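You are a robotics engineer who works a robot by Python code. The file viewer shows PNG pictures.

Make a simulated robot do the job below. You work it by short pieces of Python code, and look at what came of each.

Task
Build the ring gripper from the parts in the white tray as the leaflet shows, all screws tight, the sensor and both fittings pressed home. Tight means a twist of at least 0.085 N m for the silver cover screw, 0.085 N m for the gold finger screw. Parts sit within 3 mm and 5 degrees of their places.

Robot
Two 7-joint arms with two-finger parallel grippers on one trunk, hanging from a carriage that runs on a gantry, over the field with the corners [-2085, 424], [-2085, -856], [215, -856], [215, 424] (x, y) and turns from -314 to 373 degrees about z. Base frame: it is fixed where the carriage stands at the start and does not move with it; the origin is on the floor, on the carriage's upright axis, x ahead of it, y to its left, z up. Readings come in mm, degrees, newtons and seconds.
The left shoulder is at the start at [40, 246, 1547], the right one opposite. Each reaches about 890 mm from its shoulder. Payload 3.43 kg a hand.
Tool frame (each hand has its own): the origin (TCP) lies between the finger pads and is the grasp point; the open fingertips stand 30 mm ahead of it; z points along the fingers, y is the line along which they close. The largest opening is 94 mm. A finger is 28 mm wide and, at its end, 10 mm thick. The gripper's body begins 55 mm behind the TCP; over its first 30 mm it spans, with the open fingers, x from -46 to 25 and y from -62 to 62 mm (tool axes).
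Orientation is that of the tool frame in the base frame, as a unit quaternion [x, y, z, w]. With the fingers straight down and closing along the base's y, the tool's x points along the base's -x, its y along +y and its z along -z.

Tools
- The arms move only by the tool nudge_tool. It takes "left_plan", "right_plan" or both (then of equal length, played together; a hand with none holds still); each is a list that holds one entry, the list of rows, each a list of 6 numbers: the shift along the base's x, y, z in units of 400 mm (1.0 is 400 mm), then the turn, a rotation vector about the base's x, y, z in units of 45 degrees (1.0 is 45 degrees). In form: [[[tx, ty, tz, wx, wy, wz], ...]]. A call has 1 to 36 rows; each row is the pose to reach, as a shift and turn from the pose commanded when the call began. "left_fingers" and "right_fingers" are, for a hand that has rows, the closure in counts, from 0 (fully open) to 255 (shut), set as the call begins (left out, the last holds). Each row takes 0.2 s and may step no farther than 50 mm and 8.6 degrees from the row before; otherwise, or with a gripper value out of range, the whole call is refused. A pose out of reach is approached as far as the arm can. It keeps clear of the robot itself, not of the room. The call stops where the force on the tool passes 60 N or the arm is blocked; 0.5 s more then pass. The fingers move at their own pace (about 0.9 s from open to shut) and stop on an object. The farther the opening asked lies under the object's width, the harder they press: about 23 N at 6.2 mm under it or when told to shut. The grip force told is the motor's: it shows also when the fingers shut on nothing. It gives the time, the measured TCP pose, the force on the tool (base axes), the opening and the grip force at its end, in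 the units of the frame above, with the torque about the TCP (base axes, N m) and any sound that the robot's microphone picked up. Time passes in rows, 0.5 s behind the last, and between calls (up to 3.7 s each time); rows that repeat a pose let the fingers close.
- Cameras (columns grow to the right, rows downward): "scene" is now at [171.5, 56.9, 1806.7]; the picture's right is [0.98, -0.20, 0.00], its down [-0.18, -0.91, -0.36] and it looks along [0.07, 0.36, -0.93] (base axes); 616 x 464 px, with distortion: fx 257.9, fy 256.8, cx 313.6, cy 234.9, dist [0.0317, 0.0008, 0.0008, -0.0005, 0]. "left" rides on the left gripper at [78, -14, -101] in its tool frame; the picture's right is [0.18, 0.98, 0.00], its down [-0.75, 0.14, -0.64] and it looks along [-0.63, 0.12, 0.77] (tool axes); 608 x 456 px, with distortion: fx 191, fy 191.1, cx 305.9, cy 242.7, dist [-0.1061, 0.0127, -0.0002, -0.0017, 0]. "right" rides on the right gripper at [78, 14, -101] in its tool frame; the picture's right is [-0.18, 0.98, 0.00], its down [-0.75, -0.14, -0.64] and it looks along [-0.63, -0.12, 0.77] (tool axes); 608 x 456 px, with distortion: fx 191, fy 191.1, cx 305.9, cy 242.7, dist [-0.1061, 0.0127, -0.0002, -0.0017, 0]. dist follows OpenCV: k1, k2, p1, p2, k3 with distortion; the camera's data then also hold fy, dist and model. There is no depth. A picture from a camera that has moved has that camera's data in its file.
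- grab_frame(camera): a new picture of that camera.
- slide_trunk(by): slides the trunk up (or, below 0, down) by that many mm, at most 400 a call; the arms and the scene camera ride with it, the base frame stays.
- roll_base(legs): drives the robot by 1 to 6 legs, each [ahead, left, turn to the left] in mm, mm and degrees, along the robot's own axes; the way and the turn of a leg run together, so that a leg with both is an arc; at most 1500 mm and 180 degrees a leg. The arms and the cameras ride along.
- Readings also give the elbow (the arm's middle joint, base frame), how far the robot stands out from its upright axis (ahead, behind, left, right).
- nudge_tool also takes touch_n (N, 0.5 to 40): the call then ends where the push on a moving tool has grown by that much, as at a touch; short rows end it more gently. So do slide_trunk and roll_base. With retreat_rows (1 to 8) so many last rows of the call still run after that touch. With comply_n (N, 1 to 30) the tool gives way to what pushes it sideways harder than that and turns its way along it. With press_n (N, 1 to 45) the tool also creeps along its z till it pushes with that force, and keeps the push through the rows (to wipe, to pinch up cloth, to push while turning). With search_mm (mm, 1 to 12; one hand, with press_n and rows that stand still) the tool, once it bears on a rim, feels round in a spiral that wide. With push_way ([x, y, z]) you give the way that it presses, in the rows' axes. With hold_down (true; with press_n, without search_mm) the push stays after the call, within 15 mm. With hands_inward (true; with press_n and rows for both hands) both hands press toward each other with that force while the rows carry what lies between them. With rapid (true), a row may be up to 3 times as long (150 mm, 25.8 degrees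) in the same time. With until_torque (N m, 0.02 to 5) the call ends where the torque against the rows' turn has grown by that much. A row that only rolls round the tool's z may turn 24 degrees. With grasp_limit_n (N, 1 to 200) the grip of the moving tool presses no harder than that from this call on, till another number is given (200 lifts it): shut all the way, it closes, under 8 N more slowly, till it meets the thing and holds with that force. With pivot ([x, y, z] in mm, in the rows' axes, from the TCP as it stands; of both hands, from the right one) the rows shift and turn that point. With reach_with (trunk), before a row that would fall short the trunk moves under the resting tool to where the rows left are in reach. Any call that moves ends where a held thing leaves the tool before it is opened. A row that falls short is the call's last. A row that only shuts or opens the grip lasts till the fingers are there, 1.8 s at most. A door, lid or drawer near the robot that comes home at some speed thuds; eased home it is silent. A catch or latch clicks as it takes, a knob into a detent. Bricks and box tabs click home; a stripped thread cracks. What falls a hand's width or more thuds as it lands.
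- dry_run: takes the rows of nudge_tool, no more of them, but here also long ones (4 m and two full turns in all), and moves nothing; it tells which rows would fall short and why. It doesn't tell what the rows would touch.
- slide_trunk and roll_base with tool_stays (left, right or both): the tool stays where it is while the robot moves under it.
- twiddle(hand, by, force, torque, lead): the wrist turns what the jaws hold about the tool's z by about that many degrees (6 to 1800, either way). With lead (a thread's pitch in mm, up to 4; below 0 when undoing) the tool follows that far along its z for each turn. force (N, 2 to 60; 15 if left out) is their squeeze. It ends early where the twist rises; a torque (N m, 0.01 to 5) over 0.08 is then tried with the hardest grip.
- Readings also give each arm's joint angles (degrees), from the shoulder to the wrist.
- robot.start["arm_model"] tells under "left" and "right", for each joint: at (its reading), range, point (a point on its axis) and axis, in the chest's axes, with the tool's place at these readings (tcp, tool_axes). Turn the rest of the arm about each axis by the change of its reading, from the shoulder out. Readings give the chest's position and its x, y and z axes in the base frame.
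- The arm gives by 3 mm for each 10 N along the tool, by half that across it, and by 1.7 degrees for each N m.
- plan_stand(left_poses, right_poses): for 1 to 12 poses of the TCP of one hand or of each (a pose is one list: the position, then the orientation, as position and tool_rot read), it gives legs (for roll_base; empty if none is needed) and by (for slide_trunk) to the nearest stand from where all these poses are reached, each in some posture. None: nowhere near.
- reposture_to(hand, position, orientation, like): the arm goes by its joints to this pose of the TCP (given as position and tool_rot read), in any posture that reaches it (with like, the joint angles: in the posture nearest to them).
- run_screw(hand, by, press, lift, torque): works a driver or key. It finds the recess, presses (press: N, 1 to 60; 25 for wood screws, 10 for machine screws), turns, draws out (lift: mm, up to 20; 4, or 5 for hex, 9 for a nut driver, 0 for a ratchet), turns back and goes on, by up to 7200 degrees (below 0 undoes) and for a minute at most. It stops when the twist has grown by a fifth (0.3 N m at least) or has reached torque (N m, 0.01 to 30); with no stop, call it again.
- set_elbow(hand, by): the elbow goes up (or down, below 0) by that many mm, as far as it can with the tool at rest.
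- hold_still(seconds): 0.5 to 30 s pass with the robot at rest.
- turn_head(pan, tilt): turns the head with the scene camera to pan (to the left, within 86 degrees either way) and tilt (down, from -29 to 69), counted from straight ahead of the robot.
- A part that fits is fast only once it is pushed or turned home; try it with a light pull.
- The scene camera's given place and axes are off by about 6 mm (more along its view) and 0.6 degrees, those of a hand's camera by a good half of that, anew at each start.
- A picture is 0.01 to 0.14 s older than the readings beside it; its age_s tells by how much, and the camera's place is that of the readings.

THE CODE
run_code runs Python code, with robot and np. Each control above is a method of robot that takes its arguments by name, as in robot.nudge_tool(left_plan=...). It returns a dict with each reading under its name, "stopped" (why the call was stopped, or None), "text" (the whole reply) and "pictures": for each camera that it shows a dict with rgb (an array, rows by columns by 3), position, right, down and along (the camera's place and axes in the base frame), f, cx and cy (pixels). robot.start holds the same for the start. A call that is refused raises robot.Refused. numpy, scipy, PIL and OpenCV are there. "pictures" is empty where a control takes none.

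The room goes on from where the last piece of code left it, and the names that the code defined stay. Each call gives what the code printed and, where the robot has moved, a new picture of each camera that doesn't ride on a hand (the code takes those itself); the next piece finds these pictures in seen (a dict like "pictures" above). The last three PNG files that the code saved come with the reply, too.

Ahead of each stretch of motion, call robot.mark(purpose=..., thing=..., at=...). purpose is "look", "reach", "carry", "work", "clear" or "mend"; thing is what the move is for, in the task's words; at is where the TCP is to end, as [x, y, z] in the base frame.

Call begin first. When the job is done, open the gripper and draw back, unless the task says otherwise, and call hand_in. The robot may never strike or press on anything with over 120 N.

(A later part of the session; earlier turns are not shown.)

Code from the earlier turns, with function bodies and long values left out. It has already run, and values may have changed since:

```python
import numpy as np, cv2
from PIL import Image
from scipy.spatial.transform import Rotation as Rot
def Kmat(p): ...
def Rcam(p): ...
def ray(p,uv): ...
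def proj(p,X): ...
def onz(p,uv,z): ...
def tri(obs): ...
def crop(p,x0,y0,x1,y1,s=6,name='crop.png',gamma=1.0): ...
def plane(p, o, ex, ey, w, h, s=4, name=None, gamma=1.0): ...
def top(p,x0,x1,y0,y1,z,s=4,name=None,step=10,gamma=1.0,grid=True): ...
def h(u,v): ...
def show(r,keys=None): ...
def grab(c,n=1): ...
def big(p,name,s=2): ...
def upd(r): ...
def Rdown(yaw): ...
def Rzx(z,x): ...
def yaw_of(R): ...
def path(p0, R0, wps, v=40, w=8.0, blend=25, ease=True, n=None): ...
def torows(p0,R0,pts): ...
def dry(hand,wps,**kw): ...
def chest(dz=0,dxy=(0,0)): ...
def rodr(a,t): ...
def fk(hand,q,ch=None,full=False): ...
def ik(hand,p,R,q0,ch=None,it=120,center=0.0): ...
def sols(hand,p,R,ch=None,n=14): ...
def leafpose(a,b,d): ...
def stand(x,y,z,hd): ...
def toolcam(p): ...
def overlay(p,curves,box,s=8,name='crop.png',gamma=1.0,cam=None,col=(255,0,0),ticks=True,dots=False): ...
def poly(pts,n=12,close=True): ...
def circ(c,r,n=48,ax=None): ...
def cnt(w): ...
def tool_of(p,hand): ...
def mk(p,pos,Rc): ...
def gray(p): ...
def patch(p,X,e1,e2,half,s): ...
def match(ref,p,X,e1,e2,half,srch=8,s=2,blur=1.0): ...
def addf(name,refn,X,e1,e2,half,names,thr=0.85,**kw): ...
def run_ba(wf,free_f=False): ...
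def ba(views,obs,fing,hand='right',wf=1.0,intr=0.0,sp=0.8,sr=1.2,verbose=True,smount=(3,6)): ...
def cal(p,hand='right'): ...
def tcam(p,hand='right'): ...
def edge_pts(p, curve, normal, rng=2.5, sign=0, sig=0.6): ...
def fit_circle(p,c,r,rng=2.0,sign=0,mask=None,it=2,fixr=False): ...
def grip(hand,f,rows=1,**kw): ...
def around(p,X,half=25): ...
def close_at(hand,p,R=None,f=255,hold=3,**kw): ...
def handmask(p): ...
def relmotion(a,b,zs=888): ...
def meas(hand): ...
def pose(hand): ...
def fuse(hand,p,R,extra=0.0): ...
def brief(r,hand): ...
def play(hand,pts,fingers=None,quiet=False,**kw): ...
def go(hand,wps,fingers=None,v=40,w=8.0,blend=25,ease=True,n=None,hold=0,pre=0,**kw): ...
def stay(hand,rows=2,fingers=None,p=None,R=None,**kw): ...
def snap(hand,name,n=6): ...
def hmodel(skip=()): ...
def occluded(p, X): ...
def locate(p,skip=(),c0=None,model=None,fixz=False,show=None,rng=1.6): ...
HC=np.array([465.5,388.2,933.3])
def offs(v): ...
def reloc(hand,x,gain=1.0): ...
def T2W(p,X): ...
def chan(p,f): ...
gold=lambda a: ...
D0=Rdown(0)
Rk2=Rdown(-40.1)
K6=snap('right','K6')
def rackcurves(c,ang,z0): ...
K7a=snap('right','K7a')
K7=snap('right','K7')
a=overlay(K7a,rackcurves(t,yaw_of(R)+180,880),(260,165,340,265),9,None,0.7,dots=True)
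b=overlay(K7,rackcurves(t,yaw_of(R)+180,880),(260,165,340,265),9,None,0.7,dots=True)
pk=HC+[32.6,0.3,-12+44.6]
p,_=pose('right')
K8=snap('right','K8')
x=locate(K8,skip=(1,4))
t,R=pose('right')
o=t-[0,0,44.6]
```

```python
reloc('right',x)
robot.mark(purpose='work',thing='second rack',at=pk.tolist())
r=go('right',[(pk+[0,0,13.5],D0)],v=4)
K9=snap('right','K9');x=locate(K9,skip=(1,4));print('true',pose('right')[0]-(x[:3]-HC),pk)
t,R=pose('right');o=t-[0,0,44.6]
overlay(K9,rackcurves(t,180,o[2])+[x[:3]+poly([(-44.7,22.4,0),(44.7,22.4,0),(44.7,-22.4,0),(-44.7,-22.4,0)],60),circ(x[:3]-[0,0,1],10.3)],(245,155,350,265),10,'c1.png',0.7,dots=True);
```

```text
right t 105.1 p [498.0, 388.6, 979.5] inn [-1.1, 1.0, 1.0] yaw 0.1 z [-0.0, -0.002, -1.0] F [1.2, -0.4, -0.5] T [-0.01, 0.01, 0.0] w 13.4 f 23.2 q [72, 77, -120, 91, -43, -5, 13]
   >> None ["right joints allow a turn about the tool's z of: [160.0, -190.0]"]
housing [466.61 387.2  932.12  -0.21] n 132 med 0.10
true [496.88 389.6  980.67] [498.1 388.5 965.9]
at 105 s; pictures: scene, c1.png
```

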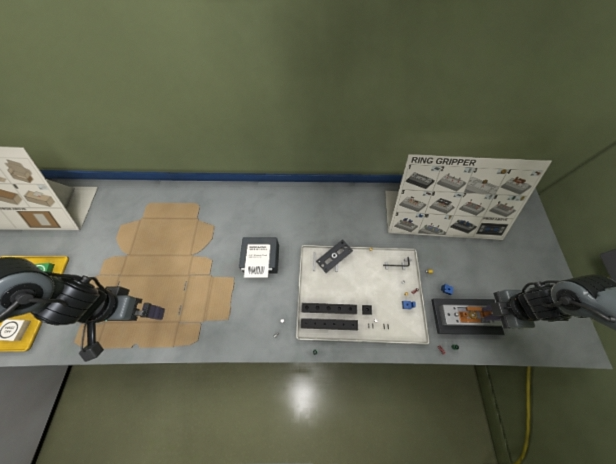

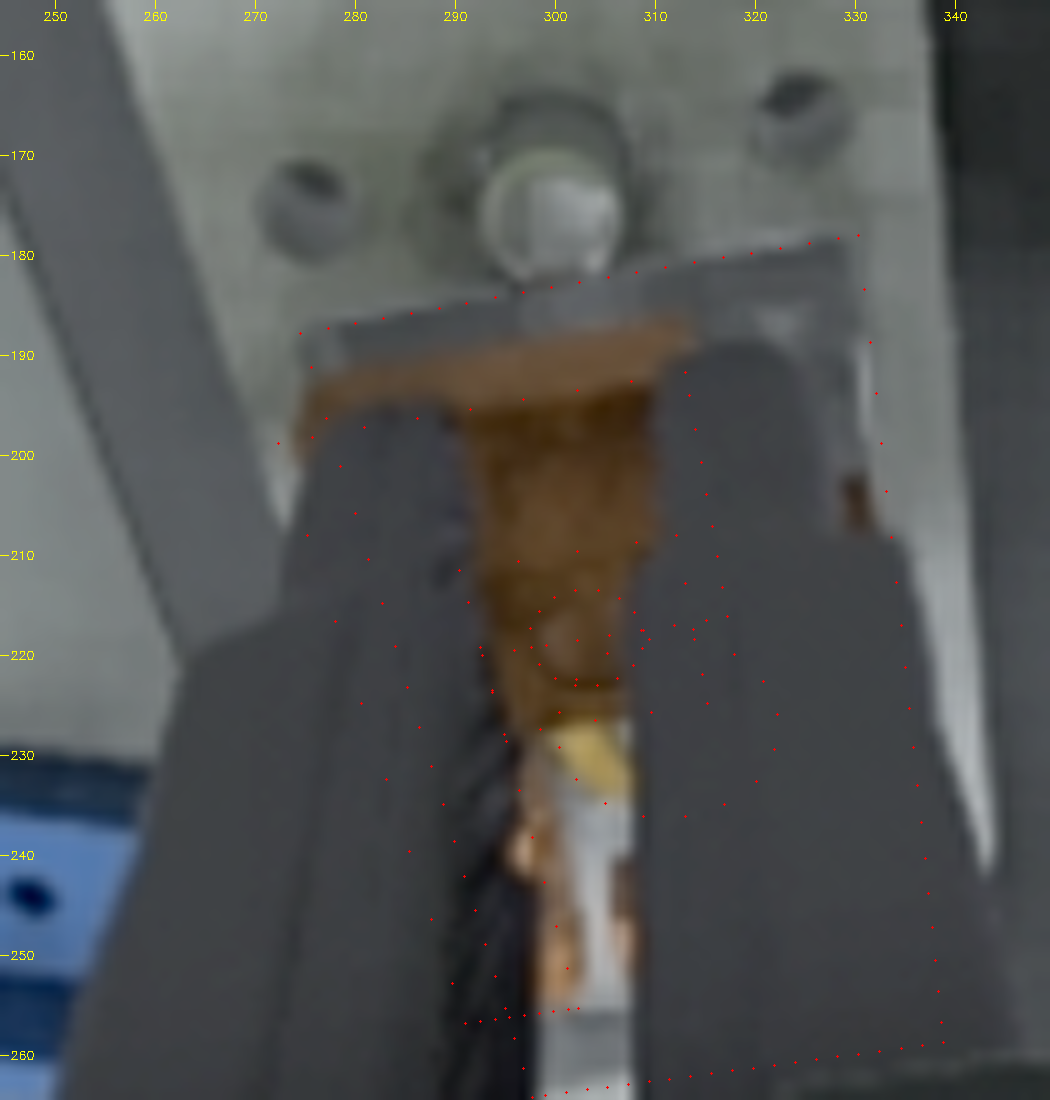

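```python
reloc('right',x)
p,_=pose('right')
p0,R0=pose('right')
pts=[(pk+[0,0,z],D0) for z in (14.5,13.5,11.5,9,6.5,4,1.5,-1,-2.5)]
r=play('right',pts,touch_n=5)
K10=snap('right','K10');x=locate(K10,skip=(1,4));print('true',pose('right')[0]-(x[:3]-HC),pk)
overlay(K10,[],(245,155,350,265),10,'c1.png',0.7,dots=True);
```

```text
right t 107.3 p [498.1, 388.4, 969.3] inn [1.1, -1.2, 0.2] yaw 0.0 z [0.0, -0.001, -1.0] F [0.5, -0.7, -0.6] T [-0.02, -0.01, -0.04] w 13.4 f 23.1 q [70, 76, -120, 89, -41, -4, 13]
   >> stopped in row 9 (right hand): the force on the tool changed by as much as was asked; the commanded pose now lies on the row's line, as far along as the tool got ["right joints allow a turn about the tool's z of: [160.0, -190.0]", "stopped in row 9 (right hand): the force on the tool changed by as much as was asked; the commanded pose now lies on the row's line, as far along as the tool got"]
housing [465.17 389.16 934.79  -1.53] n 120 med 0.09
true [498.48 387.45 967.77] [498.1 388.5 965.9]
at 107 s; pictures: scene, c1.png
```

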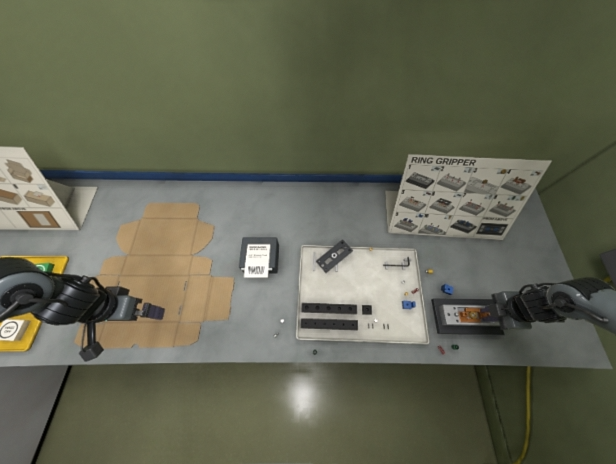

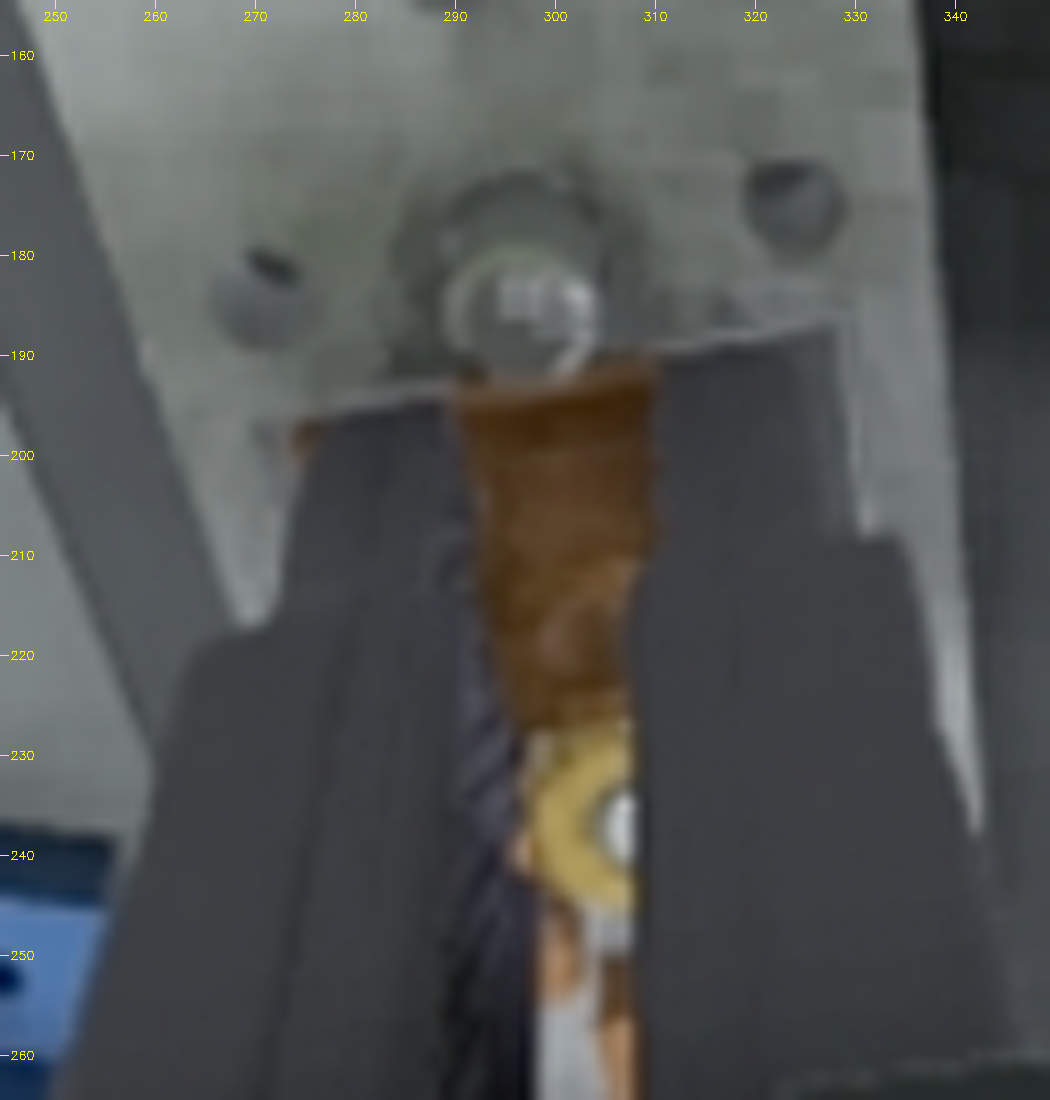

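```python
reloc('right',x,0.7)
p,_=pose('right')
r=go('right',[([p[0]+2.3,388.2,966.2],D0)],v=0.7,ease=False,touch_n=3)
K11=snap('right','K11');x=locate(K11,skip=(1,4));print('true',pose('right')[0]-(x[:3]-HC),pk)
overlay(K11,[],(245,155,350,265),10,'c1.png',0.7,dots=True);
```

```text
right t 108.7 p [500.4, 388.7, 967.7] inn [0.5, 1.0, 0.8] yaw 0.0 z [0.0, -0.001, -1.0] F [0.7, -0.1, 0.6] T [0.0, -0.01, 0.04] w 13.4 f 23.3 q [70, 75, -120, 89, -41, -4, 13]
   >> stopped in row 5 (right hand): the force on the tool changed by as much as was asked; the commanded pose now lies on the row's line, as far along as the tool got ["right joints allow a turn about the tool's z of: [160.0, -190.0]", "stopped in row 5 (right hand): the force on the tool changed by as much as was asked; the commanded pose now lies on the row's line, as far along as the tool got"]
housing [466.27 388.39 933.19  -2.15] n 120 med 0.10
true [499.59 388.54 967.79] [498.1 388.5 965.9]
at 109 s; pictures: scene, c1.png
```

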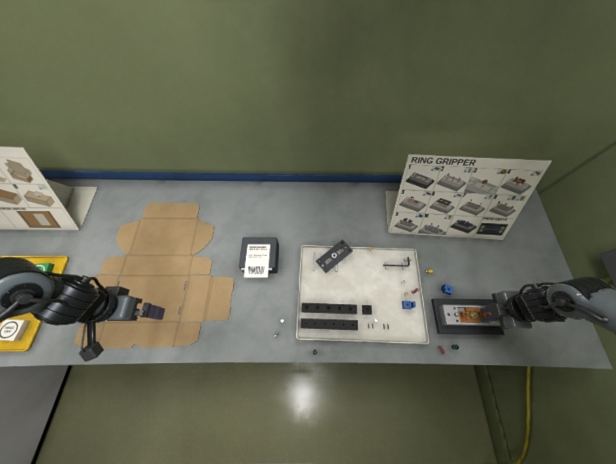

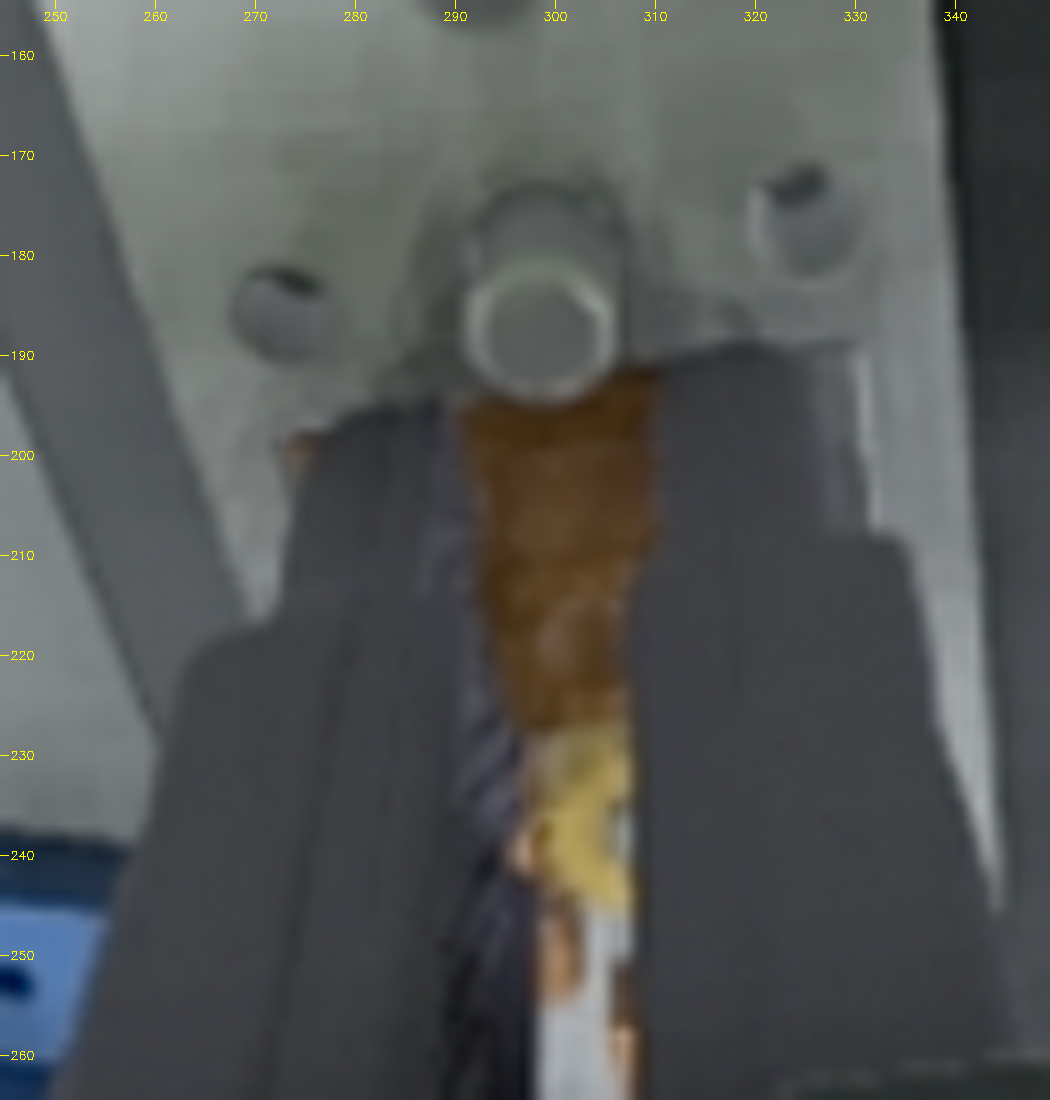

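```python
reloc('right',x,0.7)
p,_=pose('right')
Rs2=Rdown(-59)
robot.mark(purpose='reach',thing='first spring',at=[376,273,912])
r=go('right',[(p+[0,0,35],D0),([425,345,1000],Rdown(-25))],fingers=cnt(22),pre=2,blend=20,v=30)
K12=snap('right','K12',8);x=locate(K12,skip=(1,4));big(K12,'right.png')
top(K12,400,550,345,435,932.5,9,'t1.png',10,grid=False);
```

```text
right t 111.2 p [424.9, 345.0, 1000.0] inn [-0.5, -0.0, -0.1] yaw -24.9 z [-0.0, 0.001, -1.0] F [0.3, -0.5, -0.8] T [-0.01, 0.04, -0.01] w 21.7 f 0.0 q [68, 82, -116, 109, -45, -17, 45]
   >> None ["right joints allow a turn about the tool's z of: [120.0, -220.0]"]
housing [465.67 387.88 933.88  -3.12] n 165 med 0.07
at 111 s; pictures: scene, right.png, t1.png
```

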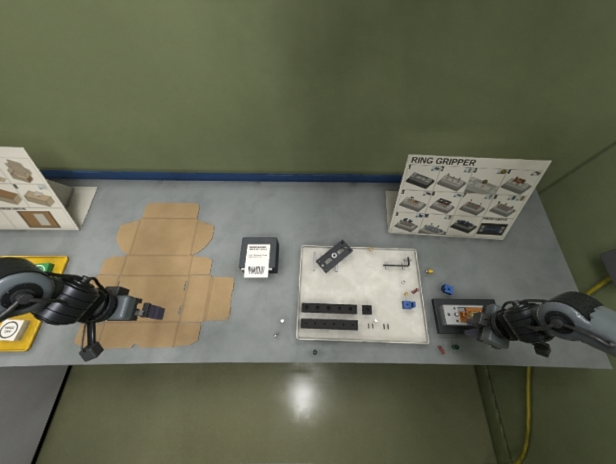

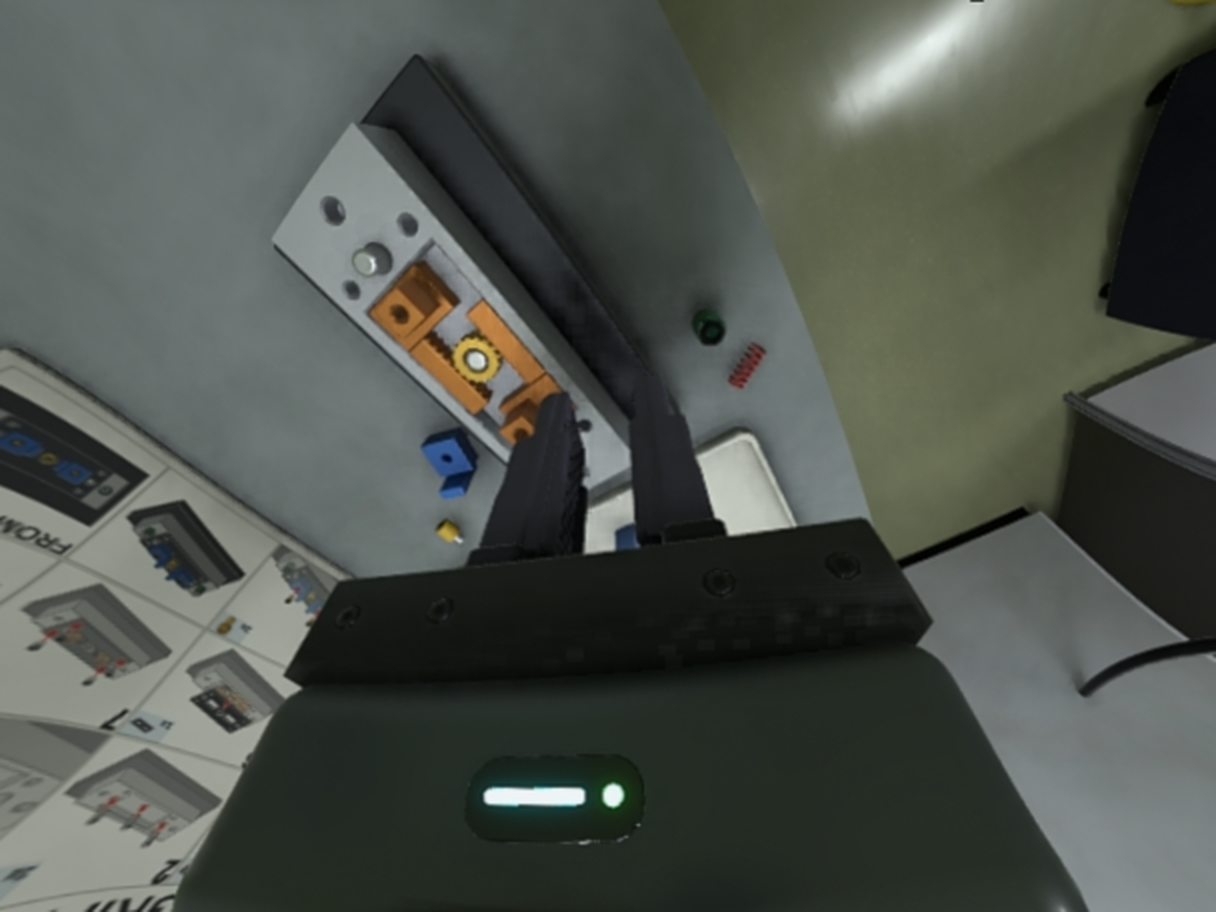

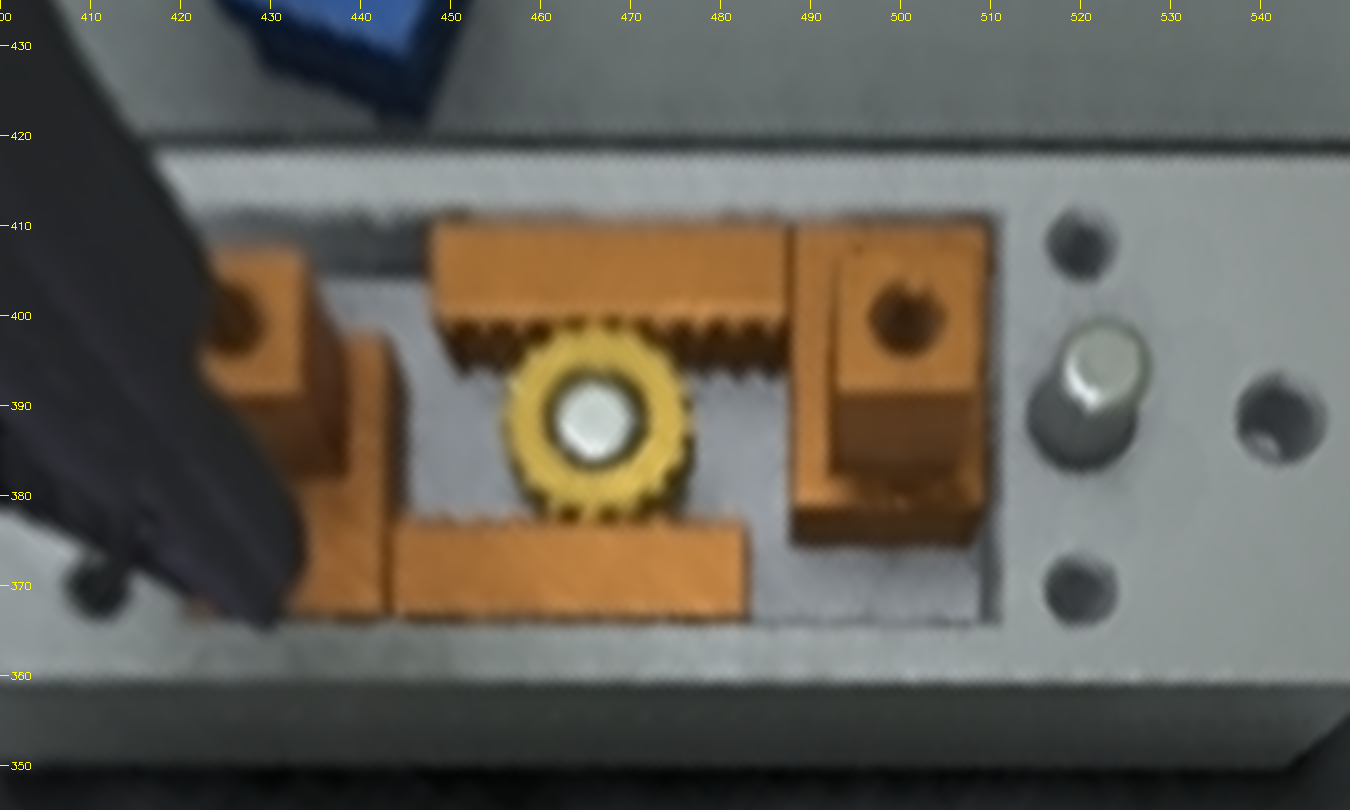

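```python
reloc('right',x,0.7)
r=go('right',[([377,272,975],Rs2),([377,272,940],Rs2)],v=30,blend=20,hold=1)
SP1=snap('right','SP1',8)
red=lambda a:(a[...,0]-0.5*(a[...,1]+a[...,2]))
def toolview(p,zt,xr=(-50,40),yr=(-35,35),s=10,name=None,gamma=0.8):
    # plane at world height zt, drawn in the tool's x (up) and y (right)
    t,R=p['t'],p['R'].as_matrix(); ex_,ey_=R[:,1].copy(),-R[:,0].copy(); ex_[2]=0;ey_[2]=0
    o=np.array([t[0],t[1],zt])+R[:,2]*[1,1,0]*(t[2]-zt)+ex_*yr[0]-ey_*xr[1]
    im=plane(p,o,ex_,ey_,yr[1]-yr[0],xr[1]-xr[0],s,None,gamma).copy()
    for y in range(int(np.ceil(yr[0]/5))*5,yr[1],5):
        c=int((y-yr[0])*s);cv2.putText(im,str(y),(c-8,14),0,0.4,(255,255,0),1)
        for x_ in range(int(np.ceil(xr[0]/5))*5,xr[1],5): cv2.circle(im,(c,int((xr[1]-x_)*s)),1,(0,255,255),-1)
    for x_ in range(int(np.ceil(xr[0]/5))*5,xr[1],5): cv2.putText(im,str(x_),(2,int((xr[1]-x_)*s)+4),0,0.4,(255,255,0),1)
    if name: Image.fromarray(im).save(name)
    return im
toolview(SP1,885,name='t1.png',s=12);
```

```text
right t 113.3 p [377.0, 272.2, 940.1] inn [0.2, 1.2, 0.4] yaw -59.0 z [-0.0, 0.0, -1.0] F [0.2, 0.9, 0.2] T [-0.01, 0.01, -0.01] w 21.7 f 0.0 q [58, 77, -123, 111, -28, -26, 80]
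   >> None ["right joints allow a turn about the tool's z of: [90.0, -250.0]"]
at 113 s; pictures: scene, t1.png
```

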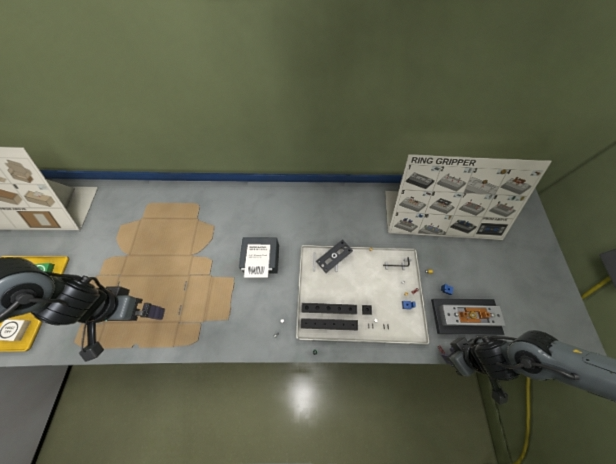

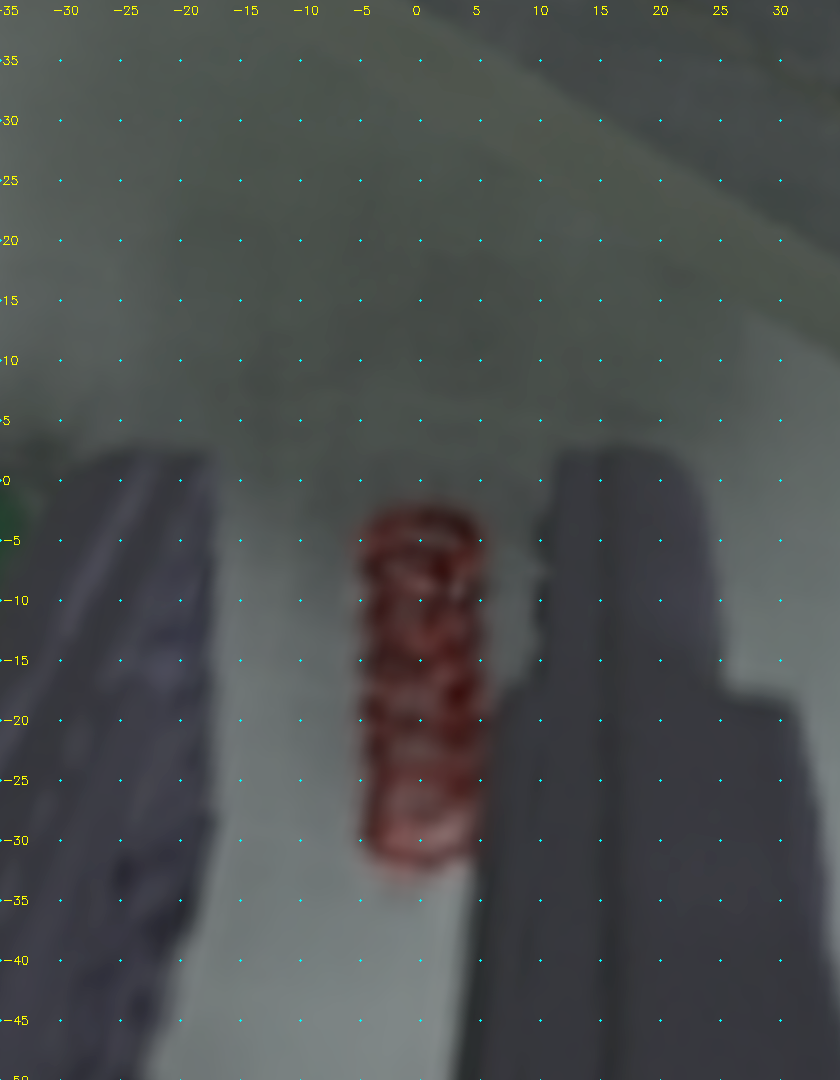

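```python
t,R=pose('right');q=t+R.apply([2.0,0.2,0])
r=go('right',[([q[0],q[1],916],Rs2)],v=12)
r=go('right',[([q[0],q[1],908],Rs2)],v=1,ease=False,touch_n=2)
zb=meas('right')[0][2];print('touch z',zb)
SP2=snap('right','SP2',8)
toolview(SP2,pose('right')[0][2]-25,name='t1.png',s=12);
```

```text
right t 114.3 p [378.0, 270.4, 916.1] inn [0.5, -0.1, 0.5] yaw -59.0 z [-0.0, 0.0, -1.0] F [-0.4, 0.2, -0.1] T [0.03, 0.03, -0.01] w 21.7 f 0.0 q [55, 74, -123, 107, -25, -25, 80]
   >> None ["right joints allow a turn about the tool's z of: [90.0, -250.0]"]
right t 116.7 p [378.0, 270.5, 910.4] inn [0.5, 0.4, -0.0] yaw -59.0 z [-0.0, 0.0, -1.0] F [0.2, -0.1, -0.3] T [-0.02, -0.01, -0.01] w 21.7 f 0.1 q [54, 72, -123, 106, -24, -25, 80]
   >> stopped in row 9 (right hand): the force on the tool changed by as much as was asked; the commanded pose now lies on the row's line, as far along as the tool got ["right joints allow a turn about the tool's z of: [90.0, -260.0]", "stopped in row 9 (right hand): the force on the tool changed by as much as was asked; the commanded pose now lies on the row's line, as far along as the tool got"]
touch z 910.353274831459
at 117 s; pictures: scene, t1.png
```

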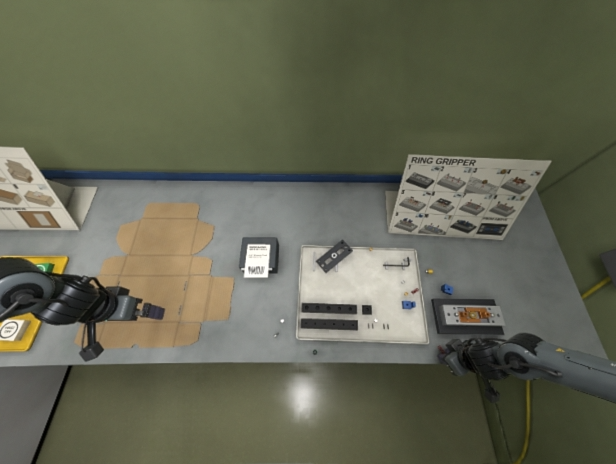

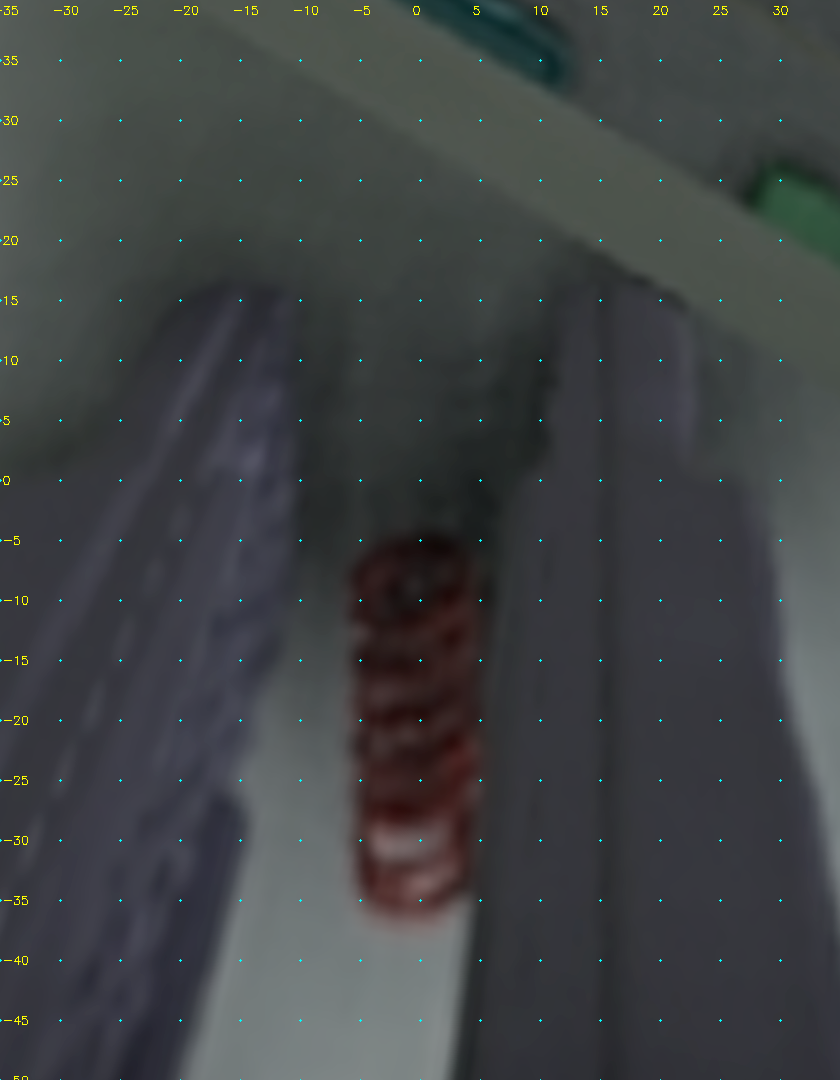

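```python
t,R=pose('right');q=t+R.apply([-1.0,-0.4,0])+[0,0,2.3]
r=stay('right',3,255,p=q)
SP3=snap('right','SP3',8)
toolview(SP3,885.4,name='t1.png',s=12);
```

```text
right t 117.3 p [377.8, 271.6, 912.7] inn [-0.1, 0.1, 0.0] yaw -59.0 z [-0.001, 0.001, -1.0] F [-0.3, -0.5, 0.3] T [0.0, 0.03, 0.04] w 9.8 f 22.7 q [54, 73, -123, 106, -24, -25, 80]
   >> None ["right joints allow a turn about the tool's z of: [90.0, -250.0]"]
at 117 s; pictures: scene, t1.png
```

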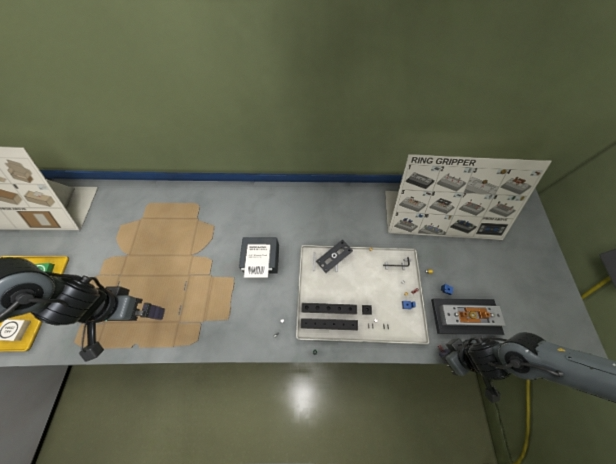

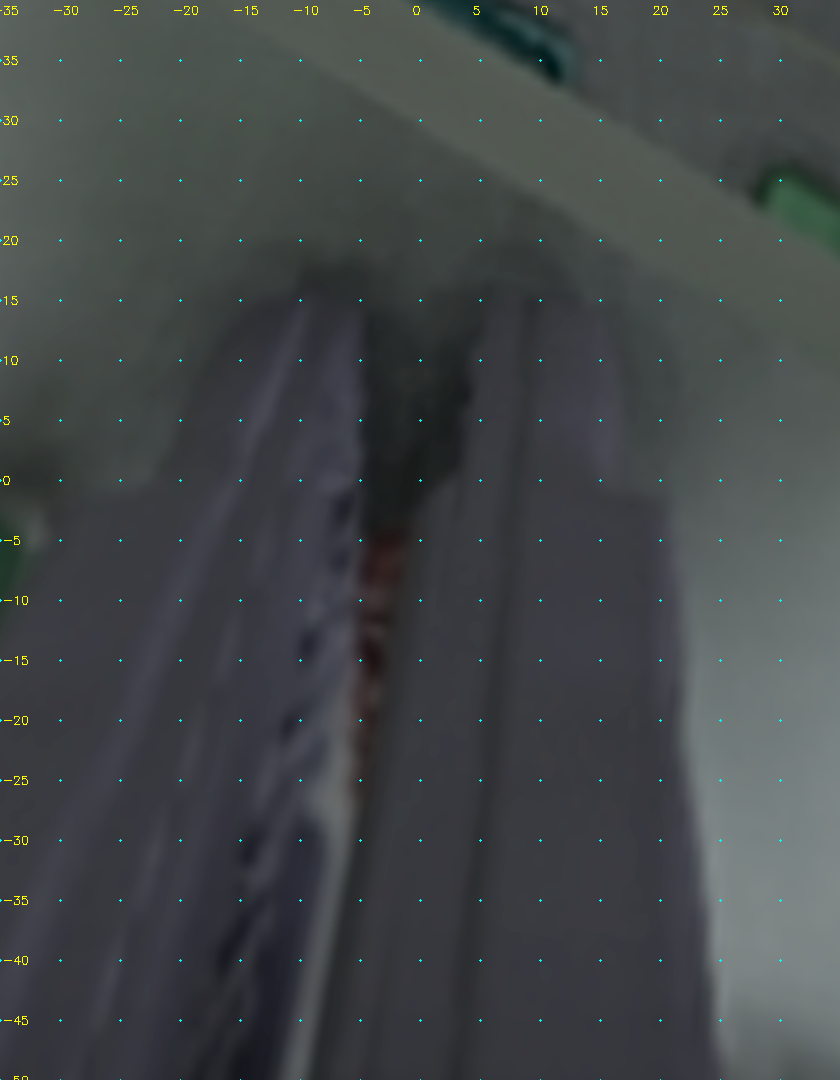

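```python
ps=HC+[-12.2,15.9,30.4]
robot.mark(purpose='carry',thing='first spring',at=ps.tolist())
p,_=pose('right')
r=go('right',[(p+[0,0,85],Rs2),([ps[0],ps[1],1002],D0),([ps[0],ps[1],985],D0)],blend=20,hold=2,v=35)
SP4=snap('right','SP4',8);x=locate(SP4,skip=(1,4));print('true',pose('right')[0]-(x[:3]-HC),ps)
overlay(SP4,[],(245,155,350,265),10,'c1.png',0.7,dots=True);
```

```text
right t 120.2 p [453.3, 403.9, 985.3] inn [-0.1, -0.6, 0.6] yaw -0.2 z [0.007, -0.003, -1.0] F [-0.7, -0.6, 0.1] T [-0.03, -0.04, -0.01] w 9.8 f 23.3 q [69, 74, -115, 95, -46, -10, 19]
   >> None ["right joints allow a turn about the tool's z of: [150.0, -190.0]"]
housing [465.75 388.61 933.31  -1.41] n 176 med 0.08
true [453.03 403.5  985.25] [453.3 404.1 963.7]
at 120 s; pictures: scene, c1.png
```

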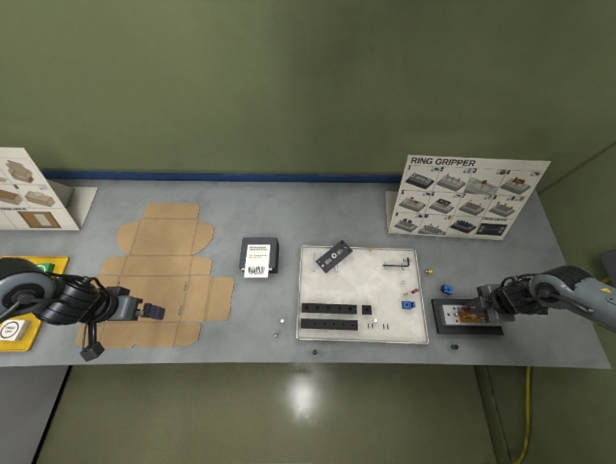

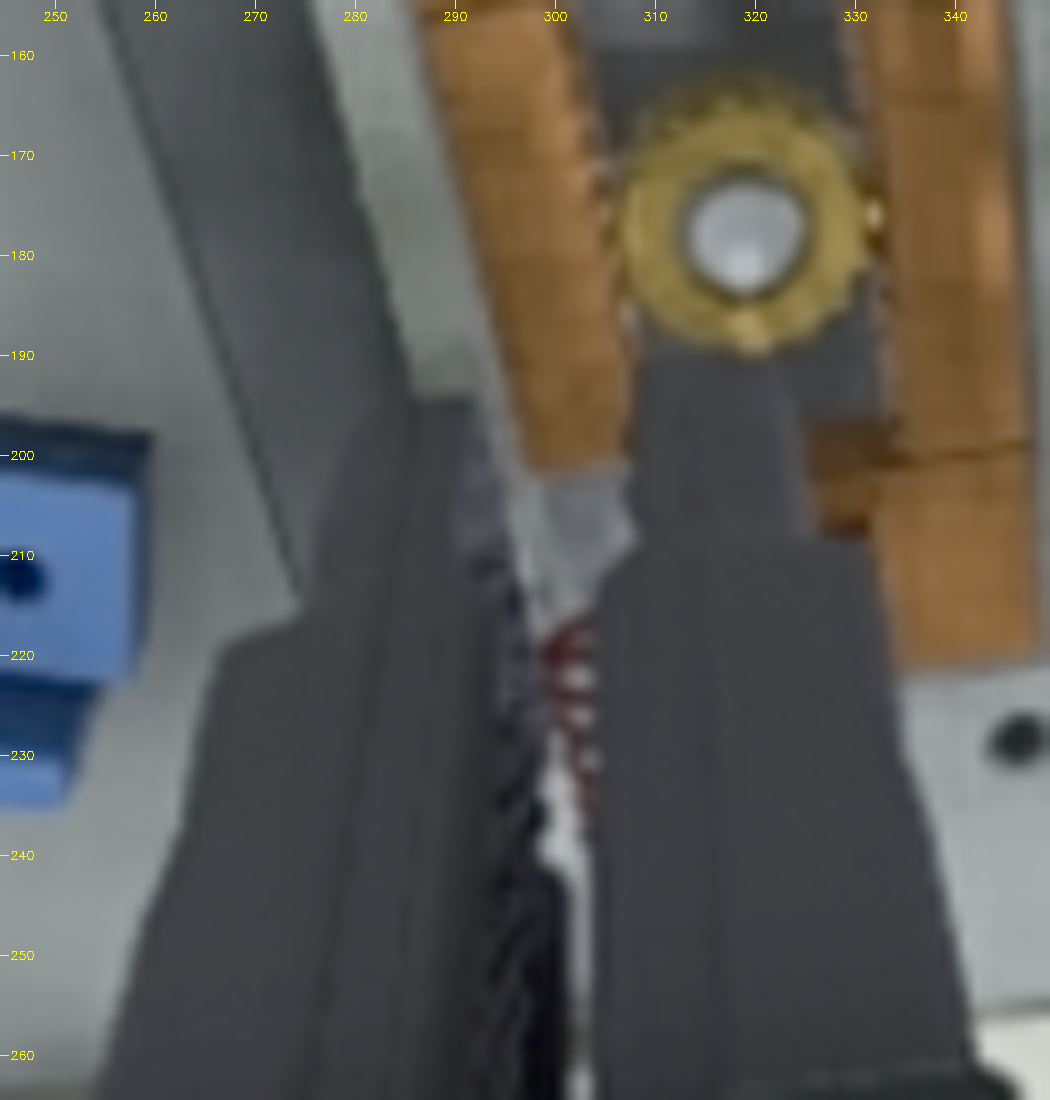

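```python
print(onz(SP4,(302,201.6),x[2]-1)-x[:3])
reloc('right',x,0.7)
r=go('right',[(ps+[0,0,-2.5],D0)],v=2.5,ease=False,touch_n=2)
SP5=snap('right','SP5',8);x=locate(SP5,skip=(1,4));print('true',pose('right')[0]-(x[:3]-HC),ps)
overlay(SP5,[],(245,155,350,265),10,'c1.png',0.7,dots=True);
```

```text
[-17.77  17.72  -1.  ]
right t 121.4 p [453.0, 403.8, 982.0] inn [-0.5, 0.8, 0.0] yaw 0.1 z [-0.001, -0.002, -1.0] F [0.3, -0.1, 1.2] T [-0.01, 0.04, 0.0] w 9.8 f 22.9 q [68, 74, -115, 94, -45, -9, 18]
   >> stopped in row 3 (right hand): the force on the tool changed by as much as was asked; the commanded pose now lies on the row's line, as far along as the tool got ["right joints allow a turn about the tool's z of: [160.0, -190.0]", "stopped in row 3 (right hand): the force on the tool changed by as much as was asked; the commanded pose now lies on the row's line, as far along as the tool got"]
housing [466.06 388.71 934.21  -2.75] n 173 med 0.07
true [452.49 403.32 981.13] [453.3 404.1 963.7]
at 121 s; pictures: scene, c1.png
```

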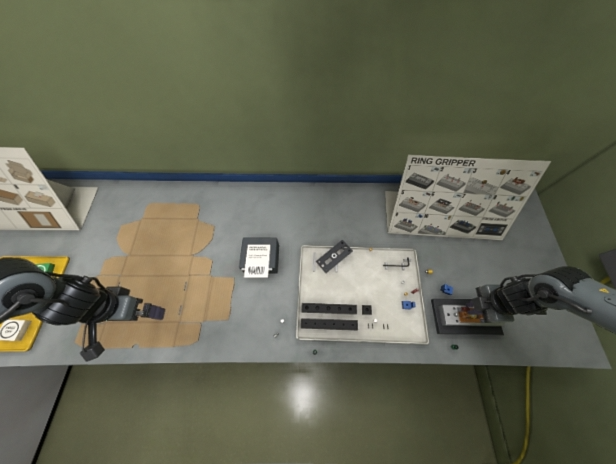

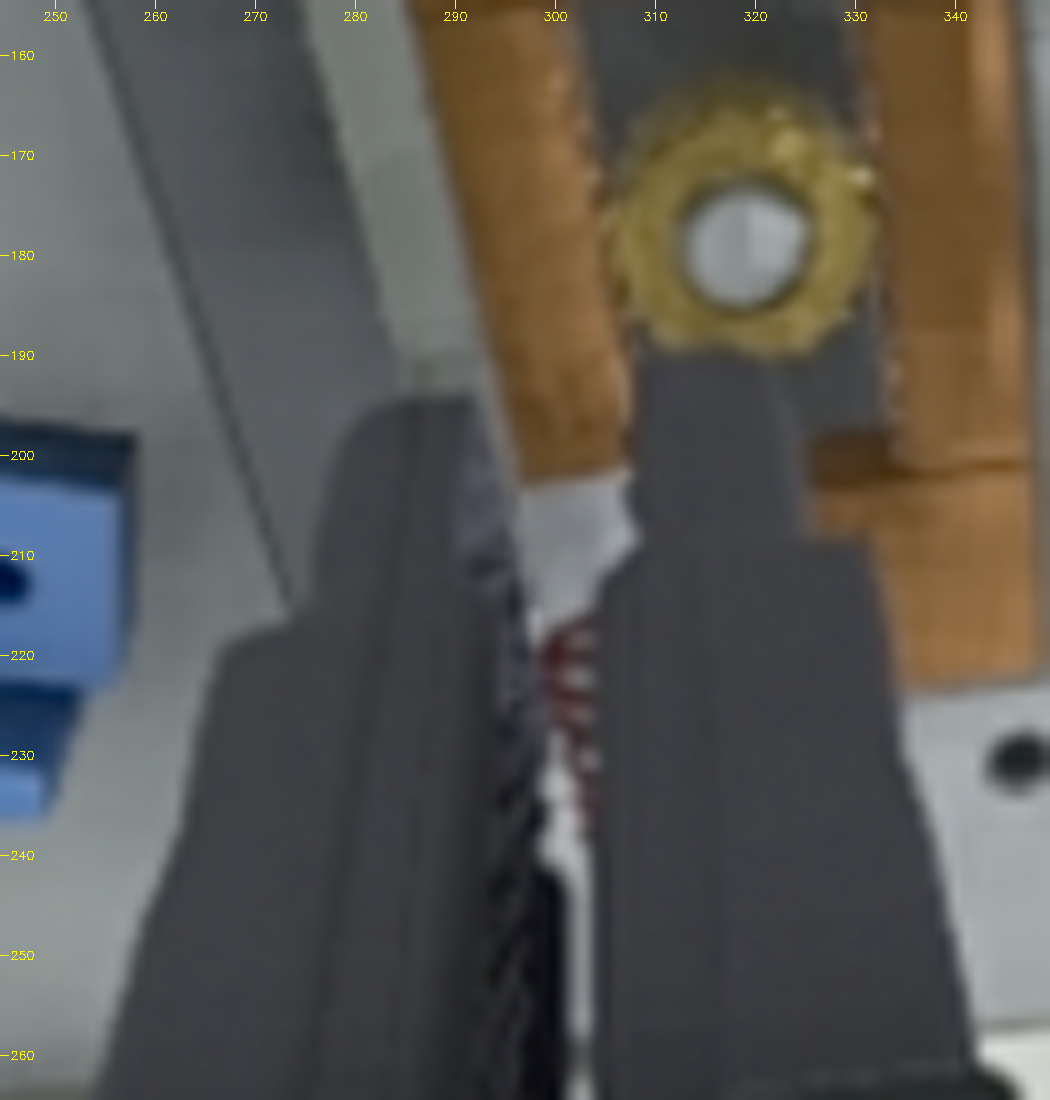

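```python
print(onz(SP5,(340,201.3),x[2]-1)-x[:3],onz(SP5,(340,223.3),x[2]-1)-x[:3])
reloc('right',x)
q=ps+[0.9,0,0]
pts=[(q+[0,0,z],D0) for z in (18.3,17.5,16,14,11.5,9,6.5,4,2.5)]
r=play('right',pts,touch_n=2)
SP5=snap('right','SP5',8);x=locate(SP5,skip=(1,4));print('true',pose('right')[0]-(x[:3]-HC),ps)
overlay(SP5,[],(245,155,350,265),10,'c1.png',0.7,dots=True);
```

```text
[-22.07 -14.72  -1.  ] [-44.7  -13.11  -1.  ]
right t 123.5 p [454.2, 404.2, 966.2] inn [-0.4, 0.6, -0.2] yaw 0.1 z [-0.001, -0.001, -1.0] F [1.3, -0.7, -0.3] T [0.0, 0.0, 0.0] w 9.8 f 23.2 q [66, 72, -115, 92, -43, -8, 18]
   >> None ["right joints allow a turn about the tool's z of: [160.0, -190.0]"]
housing [465.57 387.77 933.92  -4.03] n 174 med 0.07
true [454.08 404.59 965.55] [453.3 404.1 963.7]
at 124 s; pictures: scene, c1.png
```

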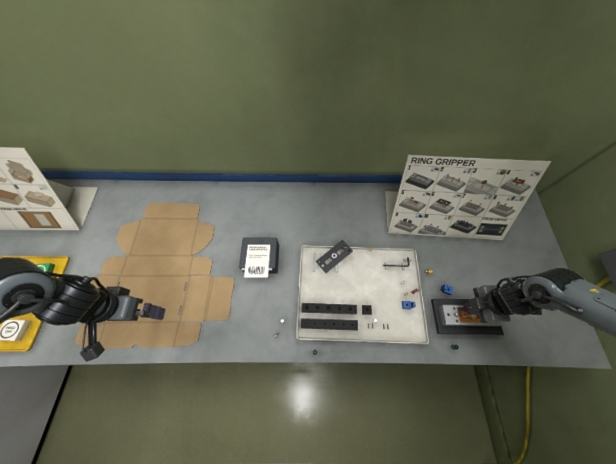

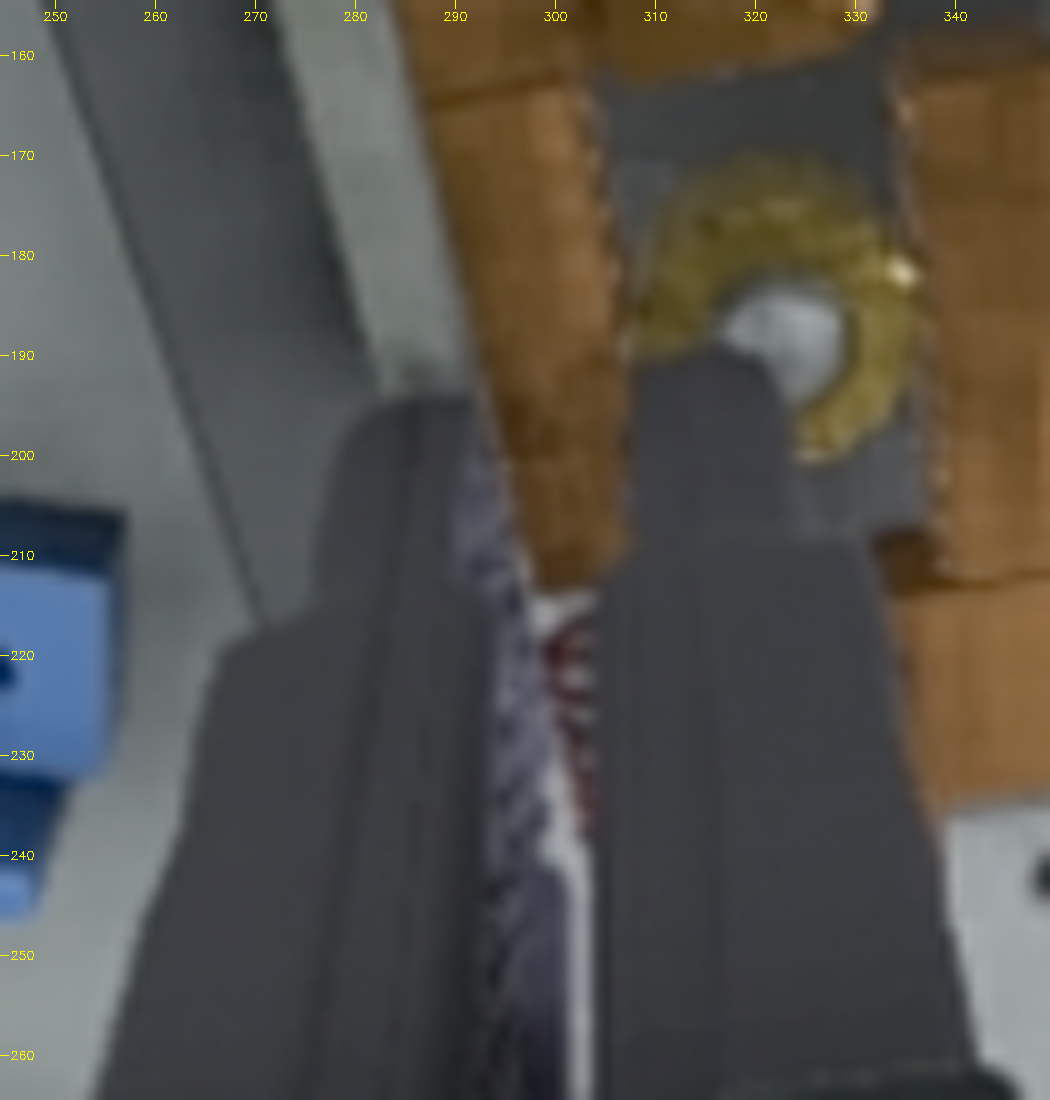

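```python
reloc('right',x)
r=go('right',[([453.8,404.1,962.0],D0)],v=1,ease=False,touch_n=2)
SP6=snap('right','SP6',6);x=locate(SP6,skip=(1,4));print('true',pose('right')[0]-(x[:3]-HC),ps)
a=overlay(SP6,[],(270,185,330,265),10,None,0.7)
Image.fromarray(a).save('c1.png')
```

```text
right t 125.1 p [454.1, 404.4, 963.1] inn [0.6, 0.2, -0.1] yaw -0.2 z [-0.001, 0.006, -1.0] F [-0.5, -0.5, 2.2] T [0.01, 0.0, -0.01] w 9.8 f 22.8 q [66, 72, -115, 92, -42, -9, 18]
   >> stopped in row 4 (right hand): the force on the tool changed by as much as was asked; the commanded pose now lies on the row's line, as far along as the tool got ["right joints allow a turn about the tool's z of: [160.0, -200.0]", "stopped in row 4 (right hand): the force on the tool changed by as much as was asked; the commanded pose now lies on the row's line, as far along as the tool got"]
housing [465.56 388.38 932.97  -0.46] n 172 med 0.07
true [454.09 404.24 963.45] [453.3 404.1 963.7]
at 125 s; pictures: scene, c1.png
```

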